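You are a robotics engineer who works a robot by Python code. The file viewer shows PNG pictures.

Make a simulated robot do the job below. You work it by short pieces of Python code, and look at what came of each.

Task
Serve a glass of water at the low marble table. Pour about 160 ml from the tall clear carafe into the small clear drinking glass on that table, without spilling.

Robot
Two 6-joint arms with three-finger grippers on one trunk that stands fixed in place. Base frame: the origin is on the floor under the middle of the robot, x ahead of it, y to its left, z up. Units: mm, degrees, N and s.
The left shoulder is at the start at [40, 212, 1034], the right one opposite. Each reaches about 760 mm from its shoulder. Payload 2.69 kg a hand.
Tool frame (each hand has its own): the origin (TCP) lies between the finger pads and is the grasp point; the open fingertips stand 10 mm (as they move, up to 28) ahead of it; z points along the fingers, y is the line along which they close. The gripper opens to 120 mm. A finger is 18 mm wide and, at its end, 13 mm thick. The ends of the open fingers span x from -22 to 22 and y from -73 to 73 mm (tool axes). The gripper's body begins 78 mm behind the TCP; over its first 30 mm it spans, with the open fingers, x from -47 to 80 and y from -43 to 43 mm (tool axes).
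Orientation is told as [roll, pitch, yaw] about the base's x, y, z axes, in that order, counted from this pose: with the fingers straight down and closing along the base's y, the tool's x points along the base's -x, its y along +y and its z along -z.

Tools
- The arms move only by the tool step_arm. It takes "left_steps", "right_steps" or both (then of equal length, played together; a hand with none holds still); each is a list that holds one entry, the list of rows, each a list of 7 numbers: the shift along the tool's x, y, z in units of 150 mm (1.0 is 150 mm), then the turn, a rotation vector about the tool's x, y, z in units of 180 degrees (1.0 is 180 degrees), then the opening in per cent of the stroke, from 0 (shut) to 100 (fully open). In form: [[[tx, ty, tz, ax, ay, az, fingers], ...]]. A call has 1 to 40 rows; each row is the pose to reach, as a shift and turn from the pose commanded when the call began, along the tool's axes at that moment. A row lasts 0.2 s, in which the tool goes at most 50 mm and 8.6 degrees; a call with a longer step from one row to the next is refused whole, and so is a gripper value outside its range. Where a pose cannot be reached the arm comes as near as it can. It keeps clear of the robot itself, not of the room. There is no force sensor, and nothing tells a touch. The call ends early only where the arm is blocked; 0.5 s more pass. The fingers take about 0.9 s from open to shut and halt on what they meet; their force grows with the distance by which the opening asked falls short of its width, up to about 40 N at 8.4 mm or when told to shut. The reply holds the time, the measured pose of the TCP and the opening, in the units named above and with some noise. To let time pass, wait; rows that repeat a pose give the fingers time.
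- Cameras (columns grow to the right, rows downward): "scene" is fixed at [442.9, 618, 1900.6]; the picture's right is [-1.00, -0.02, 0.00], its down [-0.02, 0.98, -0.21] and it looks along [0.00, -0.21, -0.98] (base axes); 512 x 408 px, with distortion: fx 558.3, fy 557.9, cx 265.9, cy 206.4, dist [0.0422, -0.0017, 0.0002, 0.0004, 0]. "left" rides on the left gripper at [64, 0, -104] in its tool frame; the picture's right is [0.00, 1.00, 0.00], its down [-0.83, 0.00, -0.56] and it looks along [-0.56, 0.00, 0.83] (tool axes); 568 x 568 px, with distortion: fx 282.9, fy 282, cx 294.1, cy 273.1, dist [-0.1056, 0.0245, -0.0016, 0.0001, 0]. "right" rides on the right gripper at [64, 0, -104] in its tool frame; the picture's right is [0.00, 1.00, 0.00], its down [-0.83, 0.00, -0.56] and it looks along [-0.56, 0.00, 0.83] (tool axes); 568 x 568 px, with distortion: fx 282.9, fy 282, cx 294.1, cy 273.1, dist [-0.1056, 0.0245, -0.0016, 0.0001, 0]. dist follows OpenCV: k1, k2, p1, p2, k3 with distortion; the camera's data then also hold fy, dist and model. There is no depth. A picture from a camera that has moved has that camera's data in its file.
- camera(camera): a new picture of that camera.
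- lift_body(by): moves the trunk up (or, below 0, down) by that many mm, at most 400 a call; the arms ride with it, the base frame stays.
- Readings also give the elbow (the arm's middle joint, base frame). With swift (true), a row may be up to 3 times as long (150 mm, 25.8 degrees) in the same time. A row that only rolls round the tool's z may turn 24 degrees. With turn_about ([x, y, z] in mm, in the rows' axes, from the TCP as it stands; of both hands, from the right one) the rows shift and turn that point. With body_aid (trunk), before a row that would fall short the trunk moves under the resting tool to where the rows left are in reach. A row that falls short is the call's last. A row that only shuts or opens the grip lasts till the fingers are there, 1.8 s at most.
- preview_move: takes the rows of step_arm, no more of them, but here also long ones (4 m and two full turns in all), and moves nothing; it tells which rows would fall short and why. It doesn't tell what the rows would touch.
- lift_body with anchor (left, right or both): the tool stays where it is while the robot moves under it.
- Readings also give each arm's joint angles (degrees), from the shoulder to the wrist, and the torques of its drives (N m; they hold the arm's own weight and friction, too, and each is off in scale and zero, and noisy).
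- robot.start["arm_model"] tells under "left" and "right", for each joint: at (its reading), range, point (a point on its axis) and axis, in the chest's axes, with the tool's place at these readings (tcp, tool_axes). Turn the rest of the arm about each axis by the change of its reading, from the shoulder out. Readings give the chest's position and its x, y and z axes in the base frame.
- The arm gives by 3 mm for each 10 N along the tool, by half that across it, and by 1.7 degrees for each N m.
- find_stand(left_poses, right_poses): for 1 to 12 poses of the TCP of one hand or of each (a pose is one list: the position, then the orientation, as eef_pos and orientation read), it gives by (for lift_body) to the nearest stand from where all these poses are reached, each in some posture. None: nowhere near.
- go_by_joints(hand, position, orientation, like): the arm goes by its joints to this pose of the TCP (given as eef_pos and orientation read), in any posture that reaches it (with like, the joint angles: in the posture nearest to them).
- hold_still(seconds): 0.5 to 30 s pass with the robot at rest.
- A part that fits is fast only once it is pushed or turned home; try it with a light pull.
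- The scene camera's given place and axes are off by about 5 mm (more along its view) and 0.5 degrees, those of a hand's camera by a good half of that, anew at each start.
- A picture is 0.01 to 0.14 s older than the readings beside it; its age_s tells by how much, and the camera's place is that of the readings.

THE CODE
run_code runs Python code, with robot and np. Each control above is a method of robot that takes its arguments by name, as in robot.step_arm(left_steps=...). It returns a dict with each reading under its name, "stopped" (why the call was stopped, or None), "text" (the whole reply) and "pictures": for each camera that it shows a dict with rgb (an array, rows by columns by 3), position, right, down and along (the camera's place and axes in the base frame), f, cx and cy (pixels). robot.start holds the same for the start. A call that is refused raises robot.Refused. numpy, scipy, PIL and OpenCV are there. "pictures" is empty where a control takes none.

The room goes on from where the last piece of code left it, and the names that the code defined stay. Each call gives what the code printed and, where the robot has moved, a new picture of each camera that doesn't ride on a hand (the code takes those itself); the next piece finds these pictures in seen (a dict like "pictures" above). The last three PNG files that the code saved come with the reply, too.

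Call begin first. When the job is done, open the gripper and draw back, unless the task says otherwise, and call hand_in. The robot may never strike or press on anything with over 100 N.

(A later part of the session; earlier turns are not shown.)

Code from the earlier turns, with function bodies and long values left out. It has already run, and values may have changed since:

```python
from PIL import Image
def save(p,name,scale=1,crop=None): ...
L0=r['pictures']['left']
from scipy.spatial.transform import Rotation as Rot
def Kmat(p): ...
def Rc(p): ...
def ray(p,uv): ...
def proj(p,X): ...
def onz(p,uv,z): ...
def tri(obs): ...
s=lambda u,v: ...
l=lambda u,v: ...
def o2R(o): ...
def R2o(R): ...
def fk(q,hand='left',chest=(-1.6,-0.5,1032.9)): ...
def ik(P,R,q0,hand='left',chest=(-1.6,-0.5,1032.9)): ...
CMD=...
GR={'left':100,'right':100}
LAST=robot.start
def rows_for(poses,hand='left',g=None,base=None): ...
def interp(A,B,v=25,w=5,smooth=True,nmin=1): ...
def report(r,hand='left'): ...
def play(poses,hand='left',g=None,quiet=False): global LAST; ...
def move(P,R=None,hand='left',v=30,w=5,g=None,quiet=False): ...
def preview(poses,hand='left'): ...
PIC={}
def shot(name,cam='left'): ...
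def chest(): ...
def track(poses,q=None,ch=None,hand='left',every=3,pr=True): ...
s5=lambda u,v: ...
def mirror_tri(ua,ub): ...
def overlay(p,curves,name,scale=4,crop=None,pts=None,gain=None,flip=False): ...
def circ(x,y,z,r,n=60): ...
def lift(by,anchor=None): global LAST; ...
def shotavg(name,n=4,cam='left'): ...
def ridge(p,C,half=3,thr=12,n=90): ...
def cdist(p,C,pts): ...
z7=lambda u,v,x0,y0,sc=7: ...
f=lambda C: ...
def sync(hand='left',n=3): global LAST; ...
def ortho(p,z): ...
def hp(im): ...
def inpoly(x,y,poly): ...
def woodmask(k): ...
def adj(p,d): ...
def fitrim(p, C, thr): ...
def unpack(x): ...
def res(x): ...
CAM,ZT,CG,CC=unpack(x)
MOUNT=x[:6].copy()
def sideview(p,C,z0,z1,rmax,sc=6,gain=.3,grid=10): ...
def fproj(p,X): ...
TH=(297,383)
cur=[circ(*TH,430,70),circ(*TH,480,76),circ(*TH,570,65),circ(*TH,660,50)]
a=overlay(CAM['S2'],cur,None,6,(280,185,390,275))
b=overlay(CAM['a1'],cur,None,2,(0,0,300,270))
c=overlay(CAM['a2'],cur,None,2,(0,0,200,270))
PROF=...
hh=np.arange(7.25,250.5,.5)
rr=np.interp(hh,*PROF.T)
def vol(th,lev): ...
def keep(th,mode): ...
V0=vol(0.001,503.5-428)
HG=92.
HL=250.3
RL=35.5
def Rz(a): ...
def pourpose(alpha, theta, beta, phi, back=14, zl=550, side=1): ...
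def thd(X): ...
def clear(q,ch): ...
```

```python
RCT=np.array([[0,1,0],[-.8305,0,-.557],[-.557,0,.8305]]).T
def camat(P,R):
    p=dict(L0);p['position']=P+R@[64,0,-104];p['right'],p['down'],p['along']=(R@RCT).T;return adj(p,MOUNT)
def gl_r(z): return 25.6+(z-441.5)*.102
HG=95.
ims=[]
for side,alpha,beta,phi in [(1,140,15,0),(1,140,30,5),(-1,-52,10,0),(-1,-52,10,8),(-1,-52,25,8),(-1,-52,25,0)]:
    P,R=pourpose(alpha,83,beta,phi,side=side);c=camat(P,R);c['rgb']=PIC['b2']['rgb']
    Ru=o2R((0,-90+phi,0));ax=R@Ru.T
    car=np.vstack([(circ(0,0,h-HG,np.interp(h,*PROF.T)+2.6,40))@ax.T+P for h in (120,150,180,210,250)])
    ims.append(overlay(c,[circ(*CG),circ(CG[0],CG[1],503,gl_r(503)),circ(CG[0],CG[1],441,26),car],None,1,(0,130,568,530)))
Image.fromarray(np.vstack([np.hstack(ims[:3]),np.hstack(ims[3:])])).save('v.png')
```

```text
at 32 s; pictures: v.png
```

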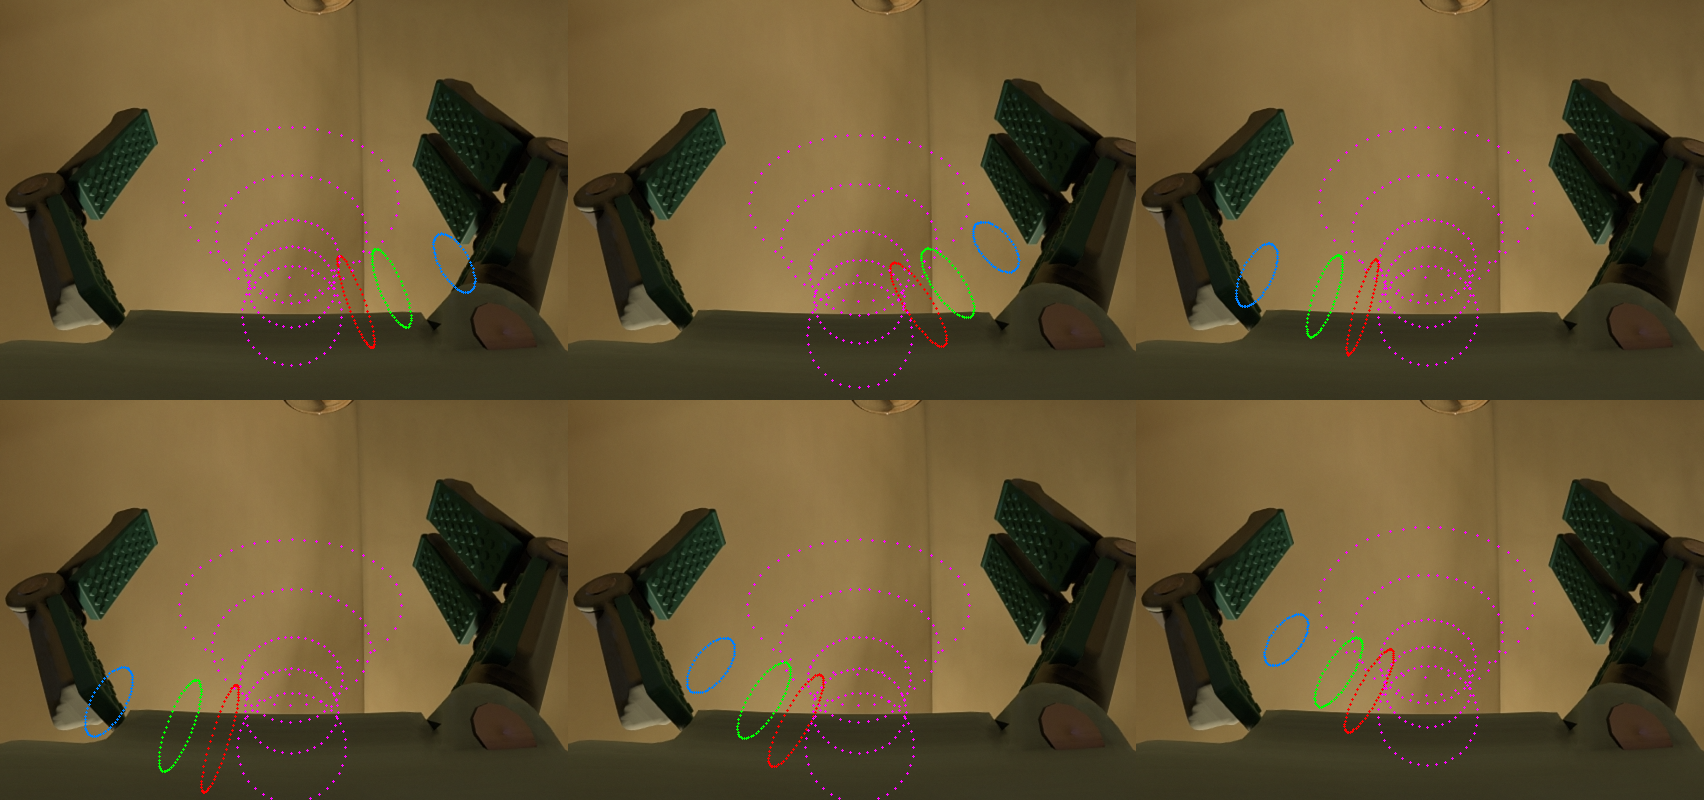

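```python
HG=97.;PHI=5;YAW=20
dirv=lambda a:np.array([np.cos(np.radians(a)),np.sin(np.radians(a)),0])
GP=np.array([CC[0],CC[1],428.2+HG]);GRr=o2R((0,-90+PHI,YAW))
PRE=(GP-75*dirv(17)+[0,0,8],o2R((0,-90+PHI+3,17)))
def check(ps,q=None,ch=None,every=3):
    ch=chest()[2] if ch is None else ch
    o=track(ps,q,ch,pr=False);qp=o[0][0]
    for i,(q,e,pts) in enumerate(o):
        if i%every==0 or i==len(o)-1 or e>1: print(i,ps[i][0],q,'e%.1f dq%.0f'%(e,np.abs(q-qp).max()),clear(q,ch))
        qp=q
    return o[-1][0]
ps=interp(CMD['left'],PRE);q=check(ps);preview(ps)
ps2=interp(PRE,(GP,GRr));q=check(ps2,q);preview(ps+ps2)
print('lift');UP=(GP+[0,0,50],GRr);q=check(interp((GP,GRr),UP),q)
AL,BE=143,26
for th in (0,20,40,60,75,83,90):
    P,R=pourpose(AL,th,BE,PHI)
    if th<75: P=pourpose(AL,75,BE,PHI)[0]+[0,0,10]
    q=check([(P,R)],q)
```

```text
0 [420.9 242.7 520.3] [-12.5   3.8   0.  113.9  -3.9 -47.1   9.2] e0.0 dq0 ({'elb': 205, 'fore': 78, 'wr': 49, 'hand': 21}, 141, 66)
3 [432.5 252.5 524.6] [-13.4   2.    0.  108.7 -14.8 -33.1  17.9] e0.0 dq6 ({'elb': 215, 'fore': 81, 'wr': 48, 'hand': 22}, 138, 59)
6 [448.7 266.  530.5] [-11.9   0.1   0.   97.9 -54.8 -17.5  56.7] e0.0 dq18 ({'elb': 217, 'fore': 81, 'wr': 46, 'hand': 27}, 135, 43)
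9 [456.2 272.3 533.2] [ -9.9  -0.5   0.   91.6 -90.5 -16.8  92.4] e0.0 dq4 ({'elb': 213, 'fore': 79, 'wr': 45, 'hand': 30}, 134, 37)
left hand would fall short: row 10 (row 10: the arm would meet the robot's body; short by 4.0 mm and 2.0 degrees; no clear posture reaches the last pose from here; it does with the tool turned by [-2.0, -1.0, -15.0] degrees about the base axes; with body_aid the robot looks for a place from which the rows are in reach)
0 [463.  274.4 532.4] [ -8.5  -0.3   0.   89.8 -92.3 -17.1  94.4] e0.0 dq0 ({'elb': 207, 'fore': 76, 'wr': 44, 'hand': 34}, 131, 36)
3 [521.1 292.1 526. ] [   4.5    1.     0.    71.9 -110.7  -20.9  114.9] e0.0 dq7 ({'elb': 159, 'fore': 62, 'wr': 46, 'hand': 54}, 102, 25)
4 [527.9 294.2 525.2] [   6.1    1.1    0.    69.4 -113.1  -21.5  117.6] e0.0 dq3 ({'elb': 152, 'fore': 60, 'wr': 48, 'hand': 58}, 98, 24)
left hand would fall short: row 10 (row 10: the arm would meet the robot's body; short by 4.0 mm and 2.0 degrees; another posture of the arm reaches the last pose; with body_aid the robot looks for a place from which the rows are in reach)
lift
0 [527.9 294.2 532.5] [   5.6    1.1    0.    71.9 -108.2  -20.8  112.4] e0.0 dq0 ({'elb': 154, 'fore': 61, 'wr': 49, 'hand': 58}, 98, 32)
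3 [527.9 294.2 575.2] [  3.4   1.3   0.   85.  -78.4 -20.2  80.8] e0.0 dq5 ({'elb': 162, 'fore': 67, 'wr': 55, 'hand': 59}, 98, 74)
0 [585.8 447.2 554.6] [ 50.3   3.3   0.   12.  -88.5 -63.9 116.8] e54.1 dq0 ({'elb': 86, 'fore': 72, 'wr': 93, 'hand': 95}, 134, 84)
0 [585.8 447.2 554.6] [ 52.1   3.9   0.   12.  -81.6 -60.7 130.6] e37.3 dq0 ({'elb': 87, 'fore': 71, 'wr': 97, 'hand': 94}, 132, 78)
0 [585.8 447.2 554.6] [ 53.4   5.    0.   12.  -76.1 -56.2 144.9] e18.1 dq0 ({'elb': 86, 'fore': 66, 'wr': 99, 'hand': 101}, 133, 62)
0 [585.8 447.2 554.6] [ 48.6   6.5   0.   23.2 -67.5 -52.1 153.1] e0.0 dq0 ({'elb': 70, 'fore': 53, 'wr': 92, 'hand': 113}, 131, 44)
0 [585.8 447.2 544.6] [ 39.6   8.6   0.   39.3 -57.2 -47.9 156. ] e0.0 dq0 ({'elb': 53, 'fore': 33, 'wr': 67, 'hand': 107}, 146, 31)
0 [585.2 447.7 566.6] [ 34.5  10.5   0.   53.7 -47.1 -49.7 151.9] e0.0 dq0 ({'elb': 46, 'fore': 22, 'wr': 53, 'hand': 106}, 158, 54)
0 [582.7 449.6 585.5] [ 31.1  12.5   0.   63.2 -39.9 -50.9 151.4] e0.0 dq0 ({'elb': 43, 'fore': 10, 'wr': 41, 'hand': 101}, 167, 74)
at 32 s; pictures: scene
```

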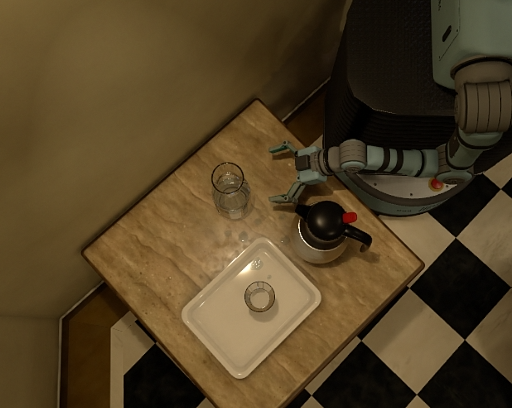

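```python
for ch in (880,920,960):
 for al in (143,148,153):
  for be in (26,34,42):
    q=[35,10,0,55,-47,-50,150];out=[]
    for th in (72,80,87):
        P,R=pourpose(al,th,be,4,zl=555);q,e=ik(P,R,q,chest=(-1.6,-.5,ch));c=clear(q,ch);out.append((round(e),int(q[3]),int(q[6]),min(c[0].values())))
    if max(o[0] for o in out)<1: print(ch,al,be,out)
for yaw in (14,17,20):
    W1=(GP-55*dirv(yaw)+[0,0,3],o2R((0,-90+20,yaw-4)));W2=(GP-20*dirv(yaw)+[0,0,3],o2R((0,-90+8,yaw)));W3=(GP,o2R((0,-86,yaw)))
    ps=interp(CMD['left'],W1)+interp(W1,W2)+interp(W2,W3);print(yaw,len(ps));preview(ps);check([W1,W2,W3],every=1)
```

```text
880 143 26 [(0, 49, 144, 31), (0, 60, 143, 21), (0, 68, 143, 11)]
880 143 34 [(0, 46, 138, 32), (0, 59, 137, 19), (0, 68, 137, 5)]
880 143 42 [(0, 40, 135, 33), (0, 55, 133, 20), (0, 65, 133, 5)]
880 148 26 [(0, 30, 156, 39), (0, 47, 150, 29), (0, 58, 149, 17)]
880 148 34 [(0, 24, 151, 41), (0, 46, 144, 26), (0, 58, 143, 14)]
920 143 26 [(0, 31, 159, 40), (0, 48, 152, 29), (0, 59, 151, 18)]
920 143 34 [(0, 29, 151, 42), (0, 48, 144, 29), (0, 60, 143, 16)]
920 143 42 [(0, 12, 150, 60), (0, 45, 138, 34), (0, 57, 137, 17)]
14 12
every row is in reach
0 [474.6 280.9 528.2] [ -6.8   6.7   0.   97.8 -19.8 -23.5  28.3] e0.0 dq0 ({'elb': 174, 'fore': 45, 'wr': 22, 'hand': 14}, 129, 52)
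1 [508.5 289.4 528.2] [  0.    4.    0.   80.1 -93.  -13.3  99.1] e0.0 dq73 ({'elb': 163, 'fore': 44, 'wr': 29, 'hand': 36}, 111, 32)
2 [527.9 294.2 525.2] [   5.1    4.2    0.    69.5 -127.3  -16.8  133.8] e0.0 dq35 ({'elb': 147, 'fore': 38, 'wr': 27, 'hand': 50}, 101, 23)
17 12
every row is in reach
0 [475.3 278.1 528.2] [ -6.2   4.    0.   97.6 -27.3 -25.1  33.5] e0.0 dq0 ({'elb': 183, 'fore': 58, 'wr': 33, 'hand': 24}, 125, 52)
1 [508.8 288.4 528.2] [  0.7   2.1   0.   79.5 -92.8 -16.5  97.5] e0.0 dq66 ({'elb': 170, 'fore': 56, 'wr': 38, 'hand': 42}, 109, 32)
2 [527.9 294.2 525.2] [   5.7    2.6    0.    68.9 -121.6  -19.5  127. ] e0.0 dq29 ({'elb': 149, 'fore': 49, 'wr': 39, 'hand': 54}, 100, 23)
20 13
every row is in reach
0 [476.2 275.4 528.2] [ -5.5   1.4   0.   97.  -34.3 -26.7  38.3] e0.0 dq0 ({'elb': 191, 'fore': 70, 'wr': 44, 'hand': 34}, 121, 52)
1 [509.1 287.4 528.2] [  1.4   0.2   0.   78.7 -93.6 -19.8  96.9] e0.0 dq59 ({'elb': 173, 'fore': 68, 'wr': 48, 'hand': 49}, 106, 32)
2 [527.9 294.2 525.2] [   6.4    1.1    0.    68.  -117.8  -22.5  122.3] e0.0 dq25 ({'elb': 151, 'fore': 60, 'wr': 47, 'hand': 58}, 99, 23)
at 32 s; pictures: scene
```

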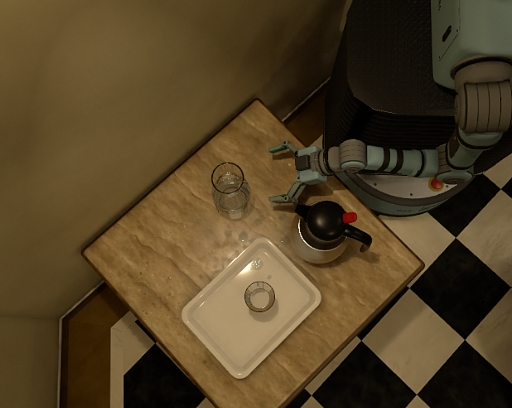

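```python
sync(n=2)
yaw=20
W1=(GP-55*dirv(yaw)+[0,0,3],o2R((0,-90+20,yaw-2)));W2=(GP-20*dirv(yaw)+[0,0,3],o2R((0,-90+8,yaw)));W3=(GP,o2R((0,-86,yaw)))
preview(interp(CMD['left'],W1))
move(*W1,v=15,w=3)
p=shotavg('c1',3);c=adj(p,MOUNT)
overlay(c,[circ(CC[0],CC[1],503.5,46.1),circ(CC[0],CC[1],428.2,47),circ(CC[0],CC[1],620,27)],'c1.png',2);
```

```text
sync d [-2.1  1.2 -0.7] [-0.   0.2  0. ] sd [0.1 0.  0.1]
every row is in reach
t 35.7 stop None pos [476.9, 274.6, 526.8] ori [-0.9, -69.8, 18.6] gap 120.2 q [-5.2, 0.0, 0.0, 96.7, -37.6, -27.8, 40.9] elbow [40.9, 212.8, 623.1] chest 919.3
at 36 s; pictures: scene, c1.png
```

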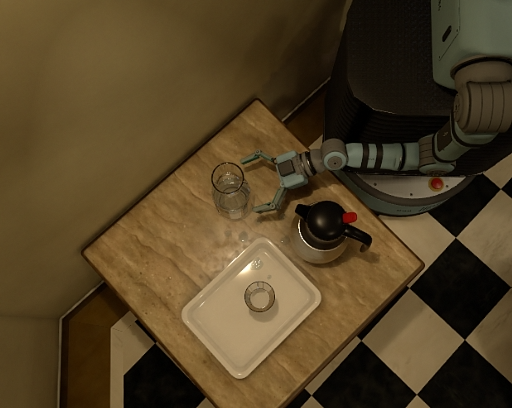

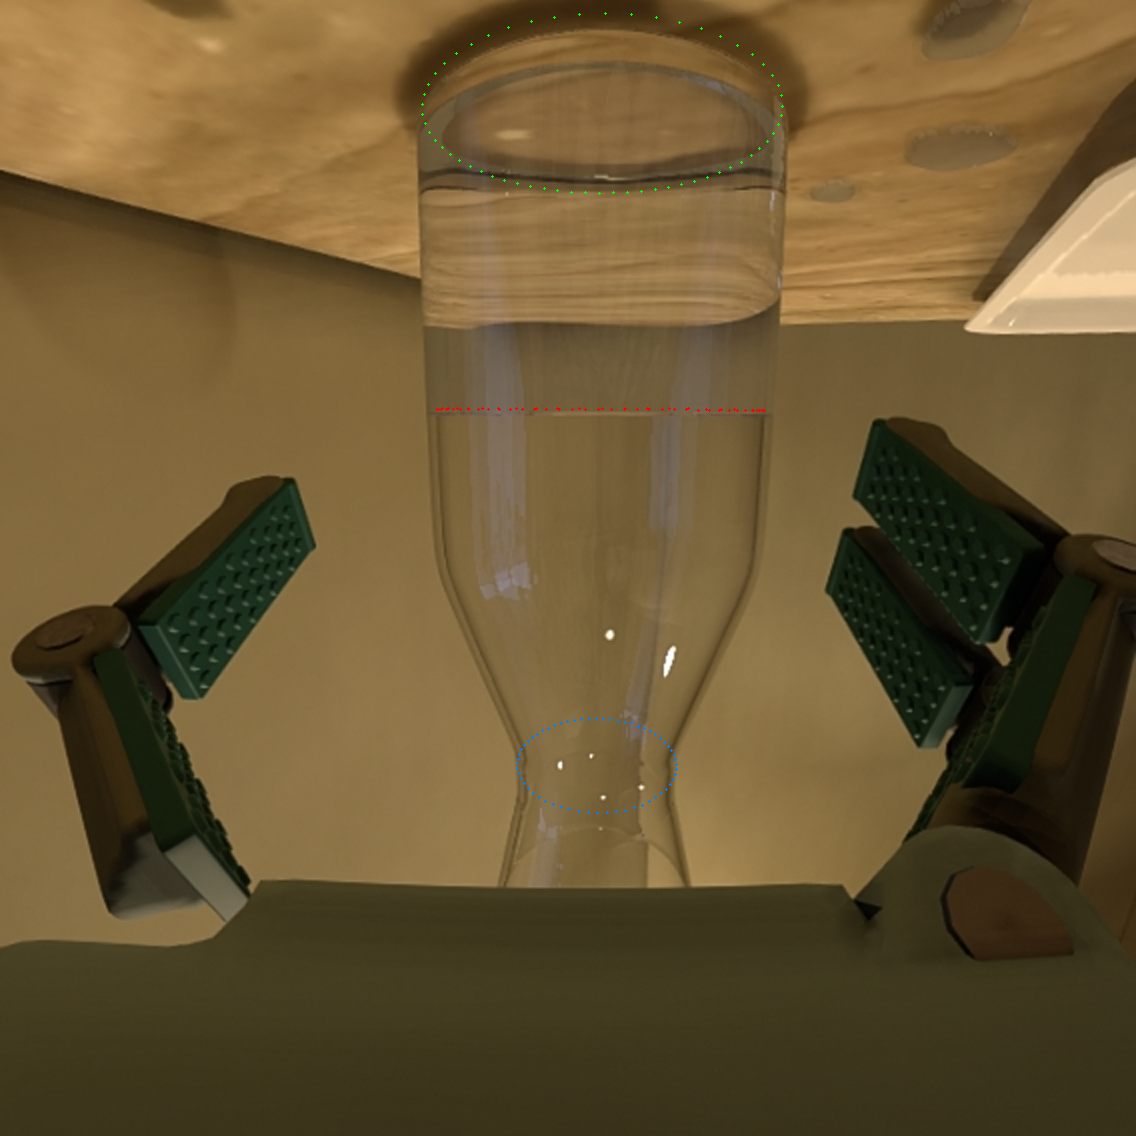

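```python
move(*W2,v=10,w=2)
move(*W3,v=8,w=2)
p=shotavg('c2',3);c=adj(p,MOUNT)
overlay(c,[circ(CC[0],CC[1],504,46.1),circ(CC[0],CC[1],620,27),np.array([CMD['left'][0]+CMD['left'][1]@[x,y,0] for x in(-22,0,22) for y in(-60,0,60)])],'c2.png',2);
save(robot.camera(camera='scene')['pictures']['scene'],'s.png',5,(190,120,400,280))
```

```text
t 38.1 stop None pos [512.3, 287.7, 528.3] ori [-3.6, -82.2, 23.4] gap 120.2 q [1.4, 0.2, 0.0, 78.6, -94.5, -19.7, 98.3] elbow [72.7, 212.6, 625.2] chest 919.3
t 39.2 stop None pos [529.2, 293.2, 524.6] ori [-1.5, -86.2, 21.4] gap 120.2 q [6.3, 1.0, 0.0, 68.2, -118.1, -22.4, 122.6] elbow [101.0, 216.8, 633.2] chest 919.3
at 39 s; pictures: scene, c2.png, s.png
```

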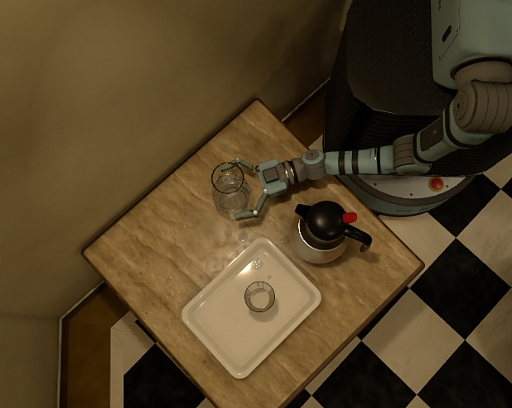

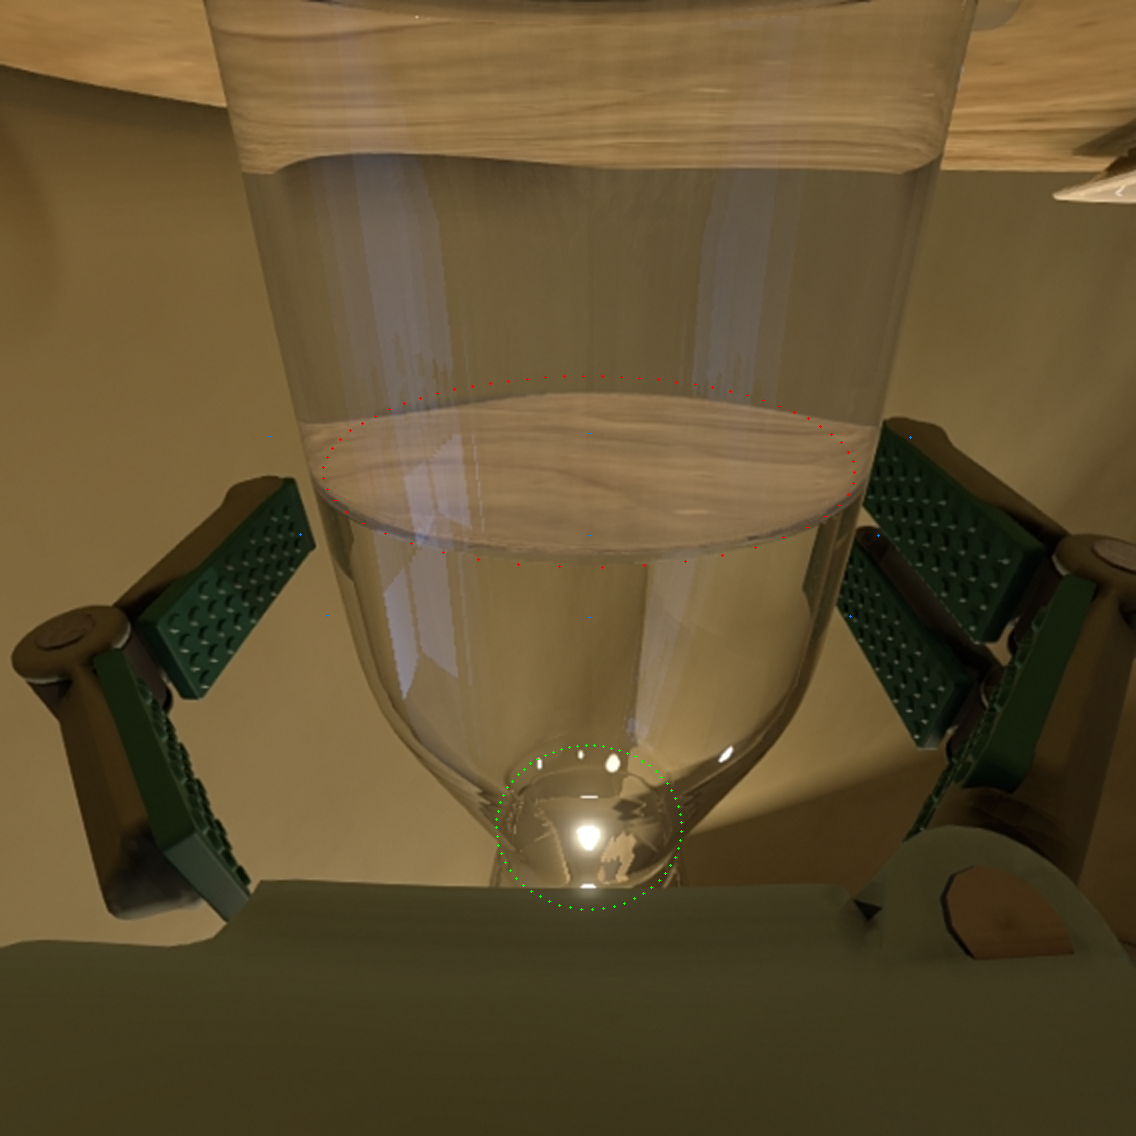

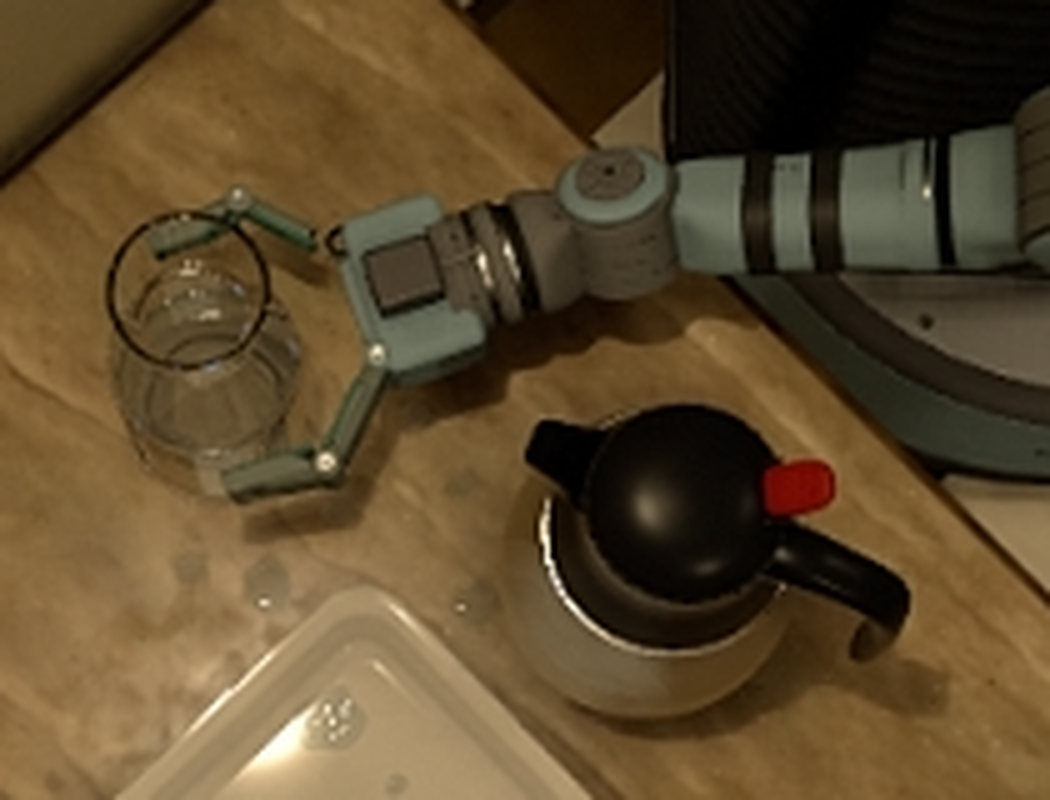

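```python
move(GP+4*dirv(20)+[0,.5,0],v=4)
cur=tuple(CMD['left'])
r=robot.step_arm(left_steps=[rows_for([cur]*8,g=[93,88,85,82,79,75,70,65])]);GR['left']=65;LAST=r;report(r)
r=robot.hold_still(seconds=.5);LAST=r;report(r);print(r['left_joint torques']);TQ0=r['left_joint torques']
p=shotavg('c3',3);c=adj(p,MOUNT)
overlay(c,[circ(CC[0],CC[1],504,46.1),circ(CC[0],CC[1],620,27)],'c3.png',2);
save(robot.camera(camera='scene')['pictures']['scene'],'s.png',5,(190,120,400,280))
```

```text
t 39.9 stop None pos [532.7, 296.4, 525.9] ori [-0.9, -85.9, 20.6] gap 120.2 q [7.1, 1.5, 0.0, 67.1, -118.3, -22.3, 123.2] elbow [103.6, 220.5, 633.4] chest 919.3
t 42.2 stop None pos [532.7, 296.7, 525.5] ori [0.7, -86.0, 19.3] gap 96.4 q [7.1, 1.5, 0.0, 66.9, -118.6, -22.4, 123.5] elbow [103.6, 220.5, 633.4] chest 919.3
t 42.7 stop None pos [532.7, 296.8, 525.5] ori [0.7, -85.9, 19.2] gap 96.4 q [7.1, 1.5, 0.0, 67.0, -118.3, -22.3, 123.2] elbow [103.6, 220.5, 633.4] chest 919.3
[7.09, -1.31, -1.55, 6.54, -0.43, -0.98, 0.43]
at 43 s; pictures: scene, c3.png, s.png
```

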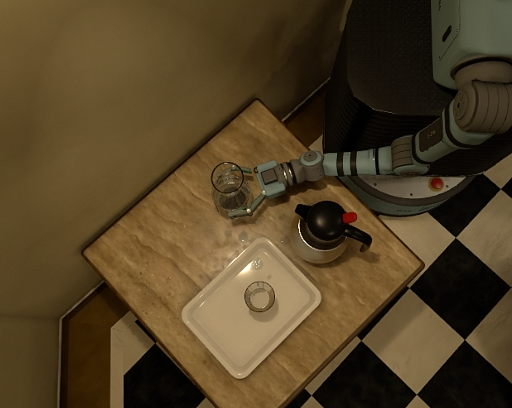

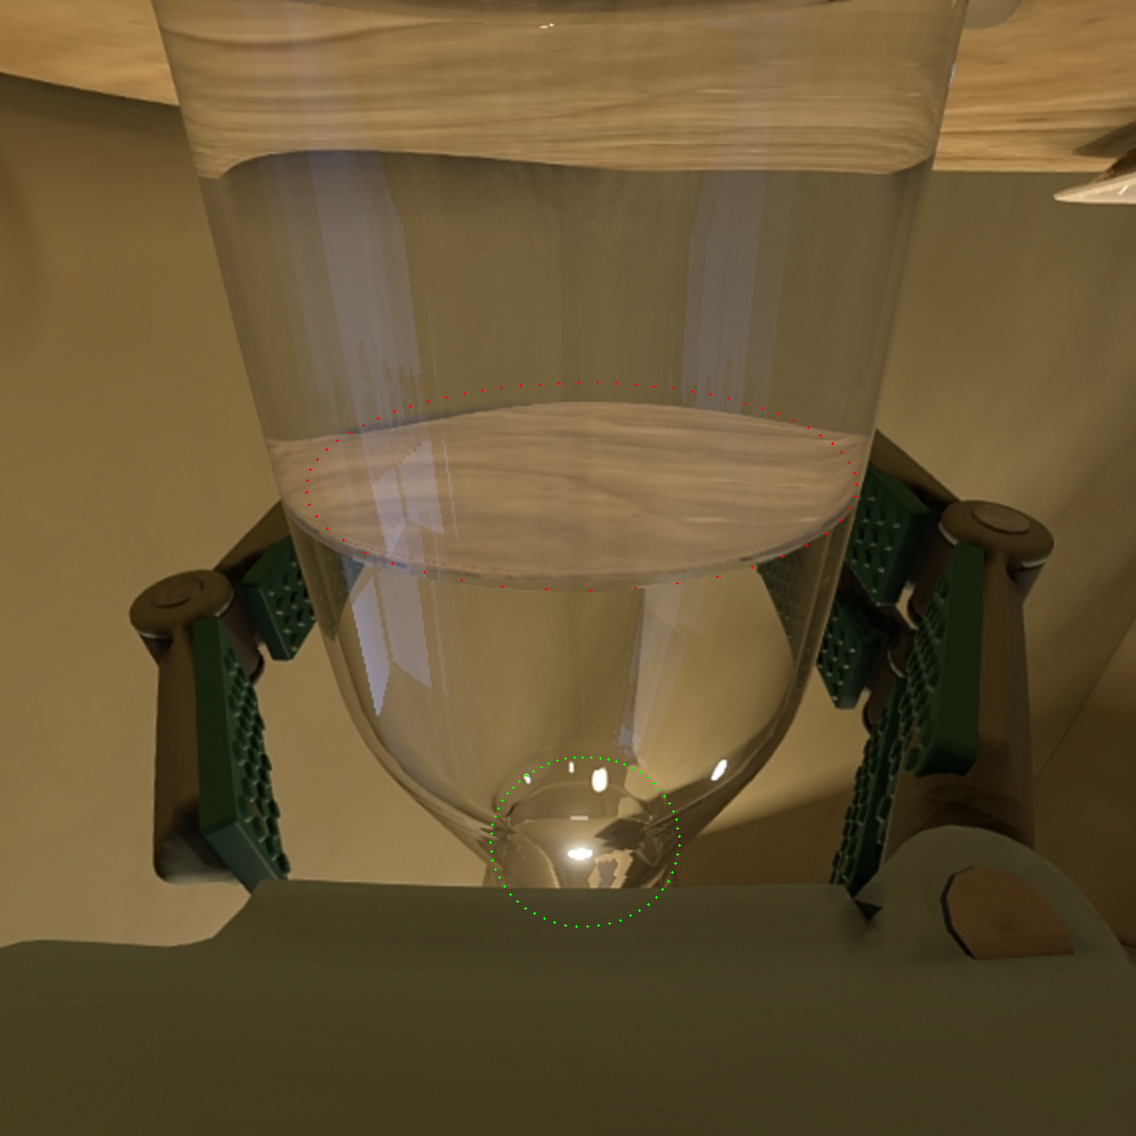

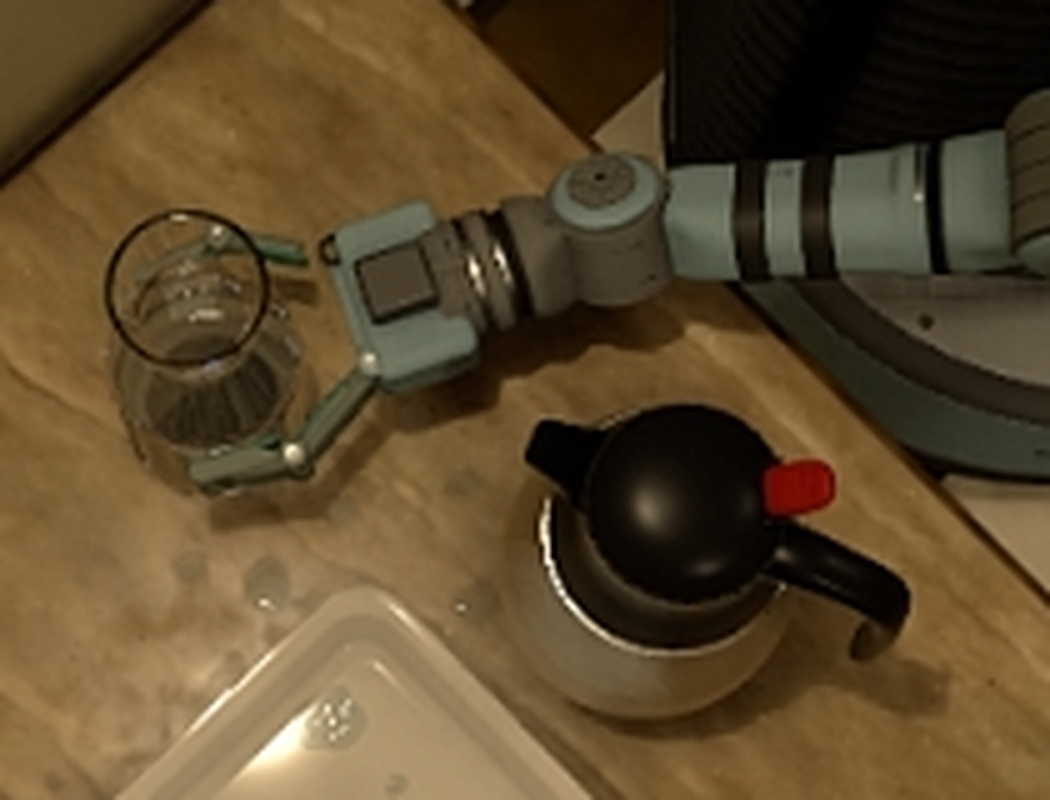

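```python
GCMD=(CMD['left'][0].copy(),CMD['left'][1].copy());GMEAS=(np.array(LAST['left_eef_pos']),o2R(LAST['left_orientation']))
move(GCMD[0]+[0,0,45],v=6)
r=robot.hold_still(seconds=2);LAST=r;report(r);print(r['left_joint torques'])
def rot_err(r): return np.degrees(Rot.from_matrix(o2R(r['left_orientation'])@CMD['left'][1].T).as_rotvec())
print('err',np.array(r['left_eef_pos'])-CMD['left'][0],rot_err(r))
p=shotavg('c4',3)
Image.fromarray(np.hstack([PIC['c3']['rgb'],p['rgb']])).resize((1704,852),Image.LANCZOS).save('c4.png')
```

```text
t 45.5 stop None pos [532.2, 297.3, 570.1] ori [-2.6, -86.0, 22.5] gap 96.4 q [4.1, 1.6, 0.0, 82.0, -88.0, -19.6, 91.1] elbow [88.5, 220.2, 631.0] chest 919.8
t 47.5 stop None pos [532.2, 297.4, 569.9] ori [-2.8, -86.0, 22.8] gap 96.4 q [4.1, 1.7, 0.0, 81.9, -88.1, -19.6, 91.3] elbow [88.5, 220.2, 631.0] chest 919.8
[11.77, -0.01, -1.53, 12.36, -0.9, -0.24, 0.19]
err [ 0.5  1.3 -0.3] [-0.2 -0.1  0. ]
at 48 s; pictures: scene, c4.png
```

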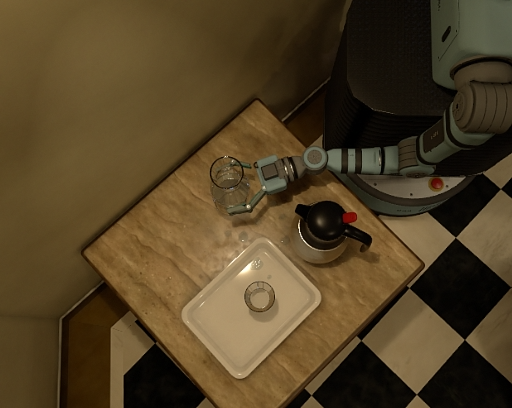

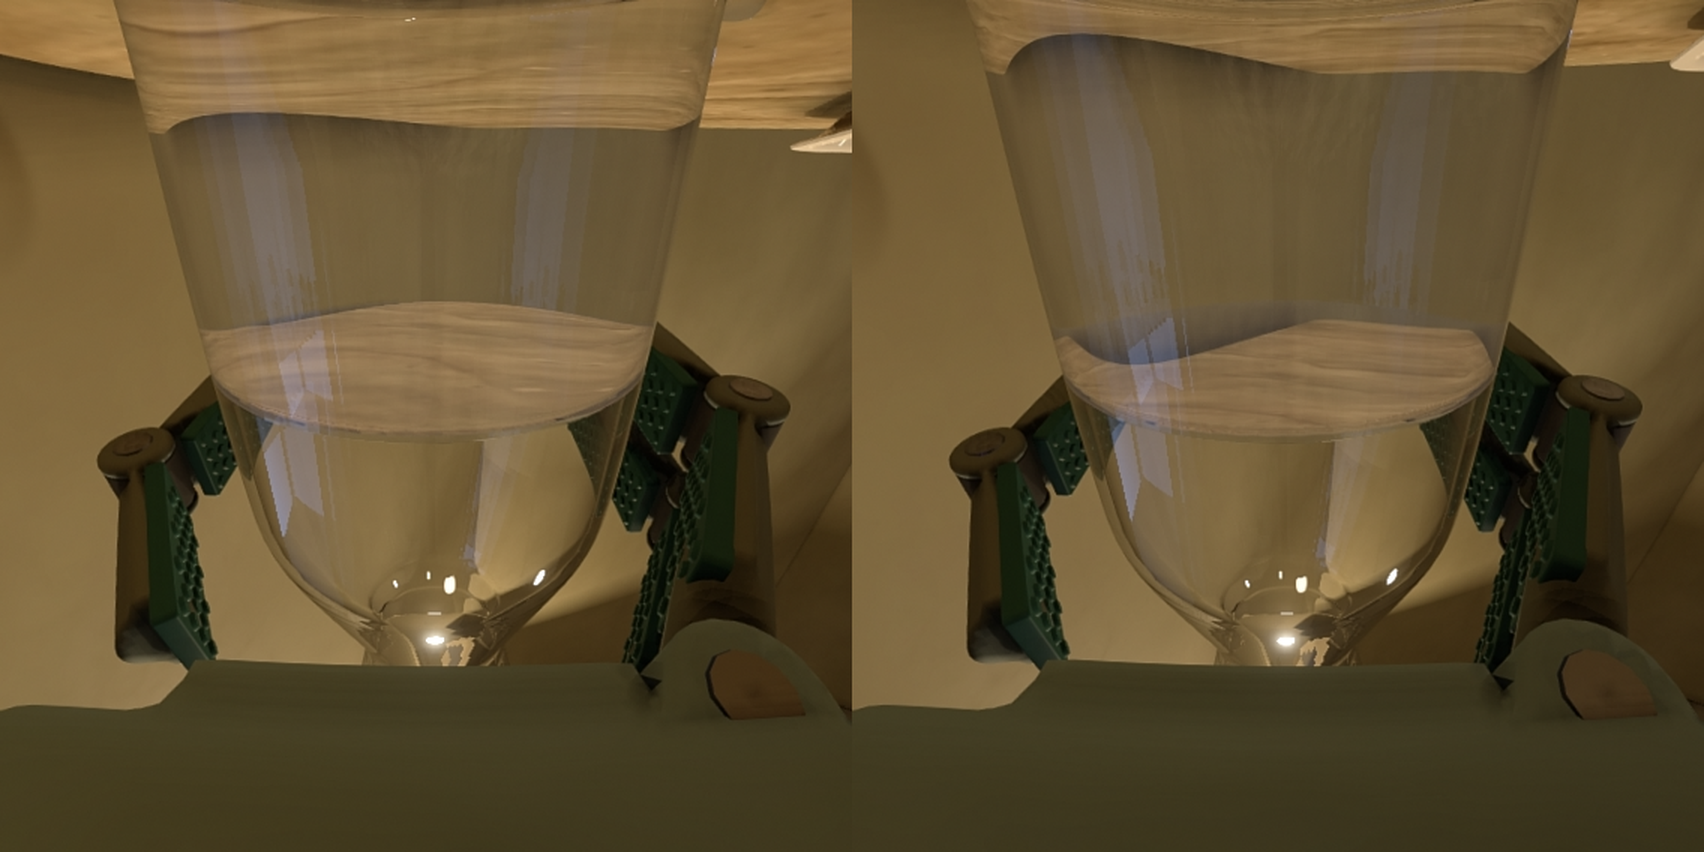

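```python
Pg=np.array([532.5,296.8,525.5]);Rg=GCMD[1]
CB=np.array([CC[0]+.3,CC[1]-.7,428.2])
def carpose(alpha,theta,beta,side,lip=None,back=14,zl=550):
    m=dirv(alpha);T=Rot.from_rotvec(np.cross([0,0,1],m)*np.radians(theta)).as_matrix()
    Sp=Rz(alpha-side*(90-beta)-20)
    if lip is None: lip=np.array([CG[0],CG[1],zl])-back*m
    base=lip-T@(np.array([0,0,HL])+RL*m)
    return base+T@Sp@(Pg-CB),T@Sp@Rg
def carpts(P,R,hs=None,n=36):
    hs=np.r_[0:250:8,250.3] if hs is None else hs
    X=np.vstack([circ(0,0,h,np.interp(h,*PROF.T)+(2.6 if h>8 else 5.7),n) for h in hs])
    return (X+CB-Pg)@(R@Rg.T).T+P
def gclear(P,R):
    X=carpts(P,R,np.r_[0:250:2,250.3],90);r=np.linalg.norm(X[:,:2]-CG[:2],axis=1)
    zz=np.arange(432,536,1.);d=np.sqrt((r[:,None]-(gl_r(zz)+1))**2+(X[:,2:]-zz)**2).min()
    return round(d-1,1),round(X[:,2].min()),round(thd(X[::7]).min())
ims=[]
for side,alpha,beta in [(1,145,15),(1,145,22),(1,145,30),(-1,-52,12),(-1,-52,20),(-1,-52,28)]:
    P,R=carpose(alpha,84,beta,side);c=camat(P,R);c['rgb']=PIC['c4']['rgb']
    ims.append(overlay(c,[circ(*CG),circ(CG[0],CG[1],503,gl_r(503)),circ(CG[0],CG[1],441,26),carpts(P,R,[250.3])],None,1,(0,130,568,530)))
Image.fromarray(np.vstack([np.hstack(ims[:3]),np.hstack(ims[3:])])).save('v.png')
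for th in (60,70,75,80,85,90): print(th,gclear(*carpose(-52,th,20,-1)))
for ch in (880,920):
  for al,be in [(-45,20),(-50,20),(-55,20),(-45,26)]:
    q=[-20,50,0,70,-70,-40,60];print(ch,al,be)
    for th in (60,78,88): q=check([carpose(al,th,be,-1)],q,ch)
```

```text
60 (np.float64(5.2), 413, 133)
70 (np.float64(9.5), 452, 132)
75 (np.float64(11.5), 472, 131)
80 (np.float64(13.5), 494, 131)
85 (np.float64(15.3), 515, 130)
90 (np.float64(16.9), 536, 129)
880 -45 20
0 [336.8 670.1 504.1] [-23.1  55.6   0.   70.3 -59.6 -21.7  73.3] e0.0 dq0 ({'elb': 152, 'fore': 68, 'wr': 59, 'hand': 95}, 523, -9)
0 [332.  675.  552.7] [-34.6  68.9   0.   85.2 -31.9 -37.7  44.7] e0.0 dq0 ({'elb': 187, 'fore': 60, 'wr': 49, 'hand': 100}, 536, 37)
0 [334.  673.  579.9] [-41.4  78.3   0.   91.9 -23.3 -47.8  38.3] e0.0 dq0 ({'elb': 203, 'fore': 51, 'wr': 40, 'hand': 99}, 529, 67)
880 -50 20
0 [347.7 679.5 504.1] [-18.7  55.4   0.   62.  -88.5 -14.2  99.1] e0.0 dq0 ({'elb': 140, 'fore': 87, 'wr': 83, 'hand': 109}, 523, -9)
0 [343.3 684.7 552.7] [-31.9  68.3   0.   78.7 -39.8 -28.   49.4] e0.0 dq0 ({'elb': 182, 'fore': 82, 'wr': 72, 'hand': 114}, 543, 37)
0 [345.1 682.5 579.9] [-40.   77.7   0.   86.3 -29.4 -38.8  41.4] e0.0 dq0 ({'elb': 201, 'fore': 73, 'wr': 62, 'hand': 113}, 541, 67)
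880 -55 20
0 [359.3 687.8 504.1] [ -12.    54.6    0.    51.6 -144.9  -13.7  150.4] e0.0 dq0 ({'elb': 120, 'fore': 98, 'wr': 107, 'hand': 123}, 523, -9)
0 [355.4 693.4 552.7] [-26.9  66.7   0.   71.2 -54.  -17.7  58.8] e0.0 dq0 ({'elb': 171, 'fore': 101, 'wr': 95, 'hand': 128}, 548, 37)
0 [357.  691.1 579.9] [-35.5  75.3   0.   79.8 -37.4 -28.5  43.7] e0.0 dq0 ({'elb': 194, 'fore': 95, 'wr': 84, 'hand': 127}, 545, 67)
880 -45 26
0 [337.  669.9 503.6] [-25.7  59.9   0.   71.  -51.6 -16.2  70.1] e0.0 dq0 ({'elb': 162, 'fore': 84, 'wr': 74, 'hand': 101}, 523, -7)
0 [332.  674.9 552.1] [-40.7  76.8   0.   86.3 -23.2 -35.2  46.9] e0.0 dq0 ({'elb': 201, 'fore': 71, 'wr': 60, 'hand': 104}, 538, 39)
0 [333.9 672.9 579.4] [-51.3  90.    0.   92.2 -15.2 -47.2  47.4] e4.4 dq0 ({'elb': 216, 'fore': 62, 'wr': 51, 'hand': 101}, 526, 65)
920 -45 20
0 [336.8 670.1 504.1] [-13.7  47.6   0.   56.9 -88.5 -16.7  92.7] e0.0 dq0 ({'elb': 134, 'fore': 65, 'wr': 59, 'hand': 95}, 523, -9)
0 [332.  675.  552.7] [-24.   57.1   0.   75.7 -40.1 -29.7  38.7] e0.0 dq0 ({'elb': 175, 'fore': 59, 'wr': 49, 'hand': 100}, 536, 37)
0 [334.  673.  579.9] [-27.3  62.1   0.   83.7 -29.6 -39.2  24. ] e0.0 dq0 ({'elb': 189, 'fore': 51, 'wr': 40, 'hand': 99}, 529, 67)
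920 -50 20
0 [347.7 679.5 504.1] [  -7.9   47.8    0.    46.4 -135.   -15.3  135.4] e0.0 dq0 ({'elb': 116, 'fore': 78, 'wr': 83, 'hand': 109}, 523, -9)
0 [343.3 684.7 552.7] [-20.9  57.2   0.   68.8 -51.  -20.1  47.1] e0.0 dq0 ({'elb': 167, 'fore': 79, 'wr': 72, 'hand': 114}, 543, 37)
0 [345.1 682.5 579.9] [-25.5  62.5   0.   77.9 -34.9 -29.8  27.6] e0.0 dq0 ({'elb': 186, 'fore': 73, 'wr': 62, 'hand': 113}, 541, 67)
920 -55 20
0 [359.3 687.8 504.1] [  -2.1   47.8    0.    37.5 -164.   -20.   159.9] e6.5 dq0 ({'elb': 100, 'fore': 78, 'wr': 99, 'hand': 118}, 521, -6)
0 [355.4 693.4 552.7] [-15.9  56.7   0.   60.3 -79.9 -11.2  72. ] e0.0 dq0 ({'elb': 154, 'fore': 95, 'wr': 95, 'hand': 128}, 548, 37)
0 [357.  691.1 579.9] [-22.   62.    0.   71.  -44.3 -19.8  33.6] e0.0 dq0 ({'elb': 178, 'fore': 92, 'wr': 84, 'hand': 127}, 545, 67)
920 -45 26
0 [337.  669.9 503.6] [-15.7  51.1   0.   58.6 -83.6 -10.1  91.2] e0.0 dq0 ({'elb': 144, 'fore': 79, 'wr': 74, 'hand': 101}, 523, -7)
0 [332.  674.9 552.1] [-26.5  61.8   0.   77.7 -25.5 -27.4  30.2] e0.0 dq0 ({'elb': 187, 'fore': 71, 'wr': 60, 'hand': 104}, 538, 39)
0 [333.9 672.9 579.4] [-29.8  67.4   0.   85.5 -16.7 -38.4  18.7] e0.0 dq0 ({'elb': 202, 'fore': 65, 'wr': 54, 'hand': 102}, 530, 68)
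at 48 s; pictures: v.png
```

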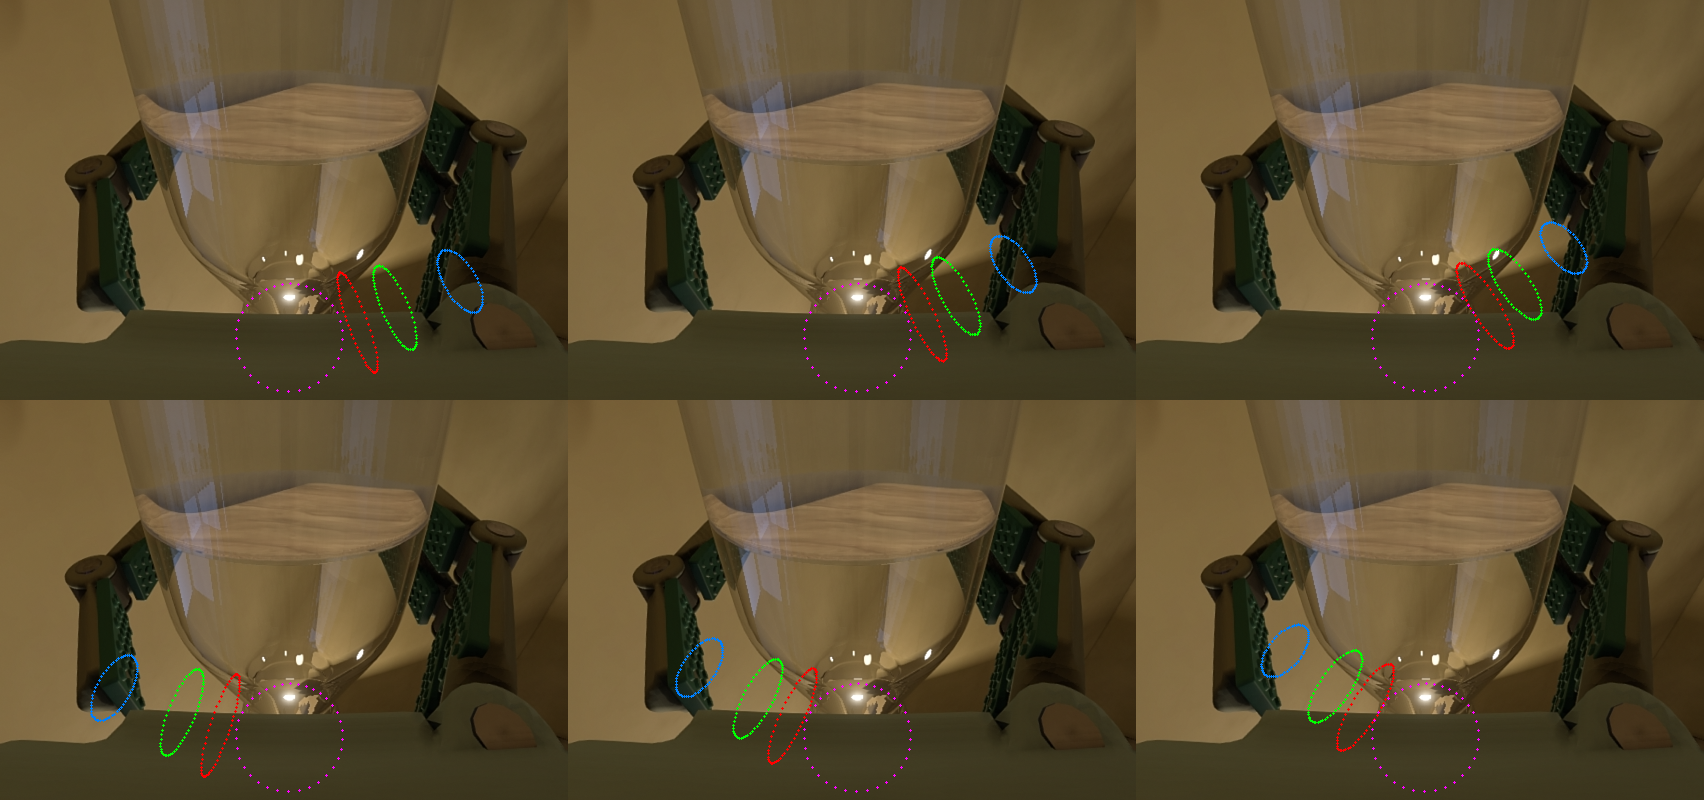

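```python
AL,BE,SD=-45,22,-1
def tiltR(theta,beta,alpha=AL): return carpose(alpha,theta,beta,SD)[1]
DZ=260
S_=(CMD['left'][0]+[0,0,DZ],CMD['left'][1])
K1=(np.array([490,470,835.]),o2R((0,-86,42)))
K2=(np.array([345,650,840.]),tiltR(0,-15))
K3=(np.array([325,680,845.]),tiltR(60,BE))
ps=interp(S_,K1)+interp(K1,K2)+interp(K2,K3,w=4)
q=check(ps,ch=919.8+DZ,every=2)
print(min(gclear(*p)[2] for p in ps))
```

```text
0 [531.  299.  830.3] [  4.4   1.8   0.   81.6 -87.5 -20.1  90.7] e0.0 dq0 ({'elb': 235, 'fore': 167, 'wr': 153, 'hand': 109}, 100, 328)
2 [525.6 321.5 830.9] [  4.1   3.8   0.   81.9 -85.2 -22.6  90.6] e0.0 dq2 ({'elb': 230, 'fore': 160, 'wr': 145, 'hand': 101}, 119, 329)
4 [516.2 360.5 832. ] [  4.    7.4   0.   81.8 -81.9 -27.   91.2] e0.0 dq2 ({'elb': 223, 'fore': 149, 'wr': 133, 'hand': 93}, 152, 330)
6 [505.4 405.5 833.2] [  4.3  11.5   0.   80.8 -78.6 -31.9  92.6] e0.0 dq2 ({'elb': 217, 'fore': 139, 'wr': 123, 'hand': 87}, 191, 331)
8 [496.1 444.5 834.3] [  5.   15.1   0.   78.9 -76.1 -35.8  94.4] e0.0 dq2 ({'elb': 212, 'fore': 133, 'wr': 118, 'hand': 85}, 225, 332)
10 [490.7 467.  834.9] [  5.6  17.1   0.   77.3 -74.8 -37.8  95.5] e0.0 dq1 ({'elb': 210, 'fore': 131, 'wr': 117, 'hand': 87}, 245, 333)
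12 [488.4 472.  835.1] [  5.4  17.6   0.   77.3 -74.4 -38.3  95.7] e0.0 dq0 ({'elb': 211, 'fore': 130, 'wr': 117, 'hand': 87}, 251, 333)
14 [476.2 487.2 835.5] [  3.9  19.6   0.   78.3 -72.6 -39.7  96.3] e0.0 dq1 ({'elb': 214, 'fore': 129, 'wr': 115, 'hand': 86}, 270, 333)
16 [453.8 515.  836.2] [  1.1  23.4   0.   79.7 -69.6 -42.3  98. ] e0.0 dq2 ({'elb': 222, 'fore': 126, 'wr': 114, 'hand': 89}, 305, 334)
18 [425.1 550.6 837.2] [ -2.3  28.3   0.   80.5 -66.1 -45.6 101.1] e0.0 dq3 ({'elb': 236, 'fore': 123, 'wr': 112, 'hand': 96}, 348, 335)
20 [395.1 587.8 838.3] [ -5.7  33.4   0.   80.  -62.8 -48.5 105.2] e0.0 dq3 ({'elb': 253, 'fore': 124, 'wr': 113, 'hand': 100}, 394, 336)
22 [369.  620.2 839.2] [ -8.4  37.6   0.   78.6 -60.1 -50.5 109.3] e0.0 dq2 ({'elb': 269, 'fore': 129, 'wr': 118, 'hand': 113}, 434, 337)
24 [351.3 642.2 839.8] [-10.1  40.4   0.   77.1 -58.4 -51.5 112.2] e0.0 dq1 ({'elb': 280, 'fore': 136, 'wr': 125, 'hand': 125}, 454, 337)
26 [345. 650. 840.] [-10.7  41.3   0.   76.4 -57.8 -51.8 113.3] e0.0 dq0 ({'elb': 284, 'fore': 139, 'wr': 128, 'hand': 131}, 461, 338)
28 [344.7 650.4 840.1] [-11.   41.6   0.   76.5 -57.8 -51.5 112.9] e0.0 dq0 ({'elb': 285, 'fore': 140, 'wr': 129, 'hand': 131}, 463, 337)
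30 [344.  651.5 840.2] [-12.   42.4   0.   76.8 -57.7 -50.6 111.6] e0.0 dq1 ({'elb': 290, 'fore': 142, 'wr': 131, 'hand': 132}, 468, 336)
32 [342.8 653.3 840.5] [-13.5  43.7   0.   77.2 -57.6 -49.1 109.5] e0.0 dq1 ({'elb': 297, 'fore': 147, 'wr': 136, 'hand': 135}, 474, 335)
34 [341.2 655.6 840.9] [-15.6  45.6   0.   77.6 -57.2 -47.1 106.8] e0.0 dq1 ({'elb': 308, 'fore': 154, 'wr': 143, 'hand': 141}, 477, 333)
36 [339.3 658.5 841.4] [-18.2  48.    0.   78.2 -56.7 -44.8 103.6] e0.0 dq2 ({'elb': 320, 'fore': 163, 'wr': 152, 'hand': 150}, 482, 333)
38 [337.2 661.7 841.9] [-21.   50.9   0.   78.6 -56.  -42.2 100.1] e0.0 dq2 ({'elb': 335, 'fore': 176, 'wr': 165, 'hand': 164}, 488, 335)
40 [335.  665.  842.5] [-24.1  54.    0.   79.1 -55.  -39.6  96.5] e0.0 dq2 ({'elb': 350, 'fore': 190, 'wr': 179, 'hand': 181}, 496, 338)
42 [332.8 668.3 843.1] [-27.2  57.4   0.   79.3 -53.9 -37.   93.1] e0.0 dq2 ({'elb': 366, 'fore': 204, 'wr': 193, 'hand': 199}, 504, 343)
44 [330.7 671.5 843.6] [-30.3  60.8   0.   79.5 -52.8 -34.6  89.9] e0.0 dq2 ({'elb': 380, 'fore': 219, 'wr': 208, 'hand': 203}, 512, 340)
46 [328.8 674.4 844.1] [-33.2  64.    0.   79.6 -51.8 -32.6  87.3] e0.0 dq2 ({'elb': 393, 'fore': 232, 'wr': 220, 'hand': 208}, 520, 337)
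48 [327.2 676.7 844.5] [-35.7  66.8   0.   79.5 -50.9 -31.   85.3] e0.0 dq1 ({'elb': 403, 'fore': 243, 'wr': 229, 'hand': 208}, 527, 335)
50 [326.  678.5 844.8] [-37.7  68.9   0.   79.5 -50.2 -29.9  83.9] e0.0 dq1 ({'elb': 411, 'fore': 251, 'wr': 236, 'hand': 209}, 533, 334)
52 [325.3 679.6 844.9] [-39.   70.3   0.   79.4 -49.9 -29.2  83.1] e0.0 dq1 ({'elb': 416, 'fore': 256, 'wr': 240, 'hand': 209}, 537, 333)
54 [325. 680. 845.] [-39.4  70.8   0.   79.4 -49.7 -29.   82.9] e0.0 dq0 ({'elb': 417, 'fore': 258, 'wr': 241, 'hand': 210}, 538, 333)
109
at 48 s; pictures: none, as the robot has not moved
```

```python
UPC=(CMD['left'][0].copy(),CMD['left'][1].copy())
lift(DZ)
assert abs(LAST['left_eef_pos'][2]-830)<6
ps=interp(CMD['left'],K1,v=20)+interp(K1,K2,v=20)
preview(ps+interp(K2,K3,w=4))
```

```text
t 51.3 stop None pos [532.5, 297.1, 828.7] ori [-2.5, -86.1, 22.4] gap 96.4 q [4.0, 1.6, 0.0, 82.6, -86.4, -19.7, 89.4] elbow [88.1, 222.1, 887.2] chest 1177.6
[44.0, -273.0, 706.2] [-307.0, 190.0]
every row is in reach
at 51 s; pictures: scene
```

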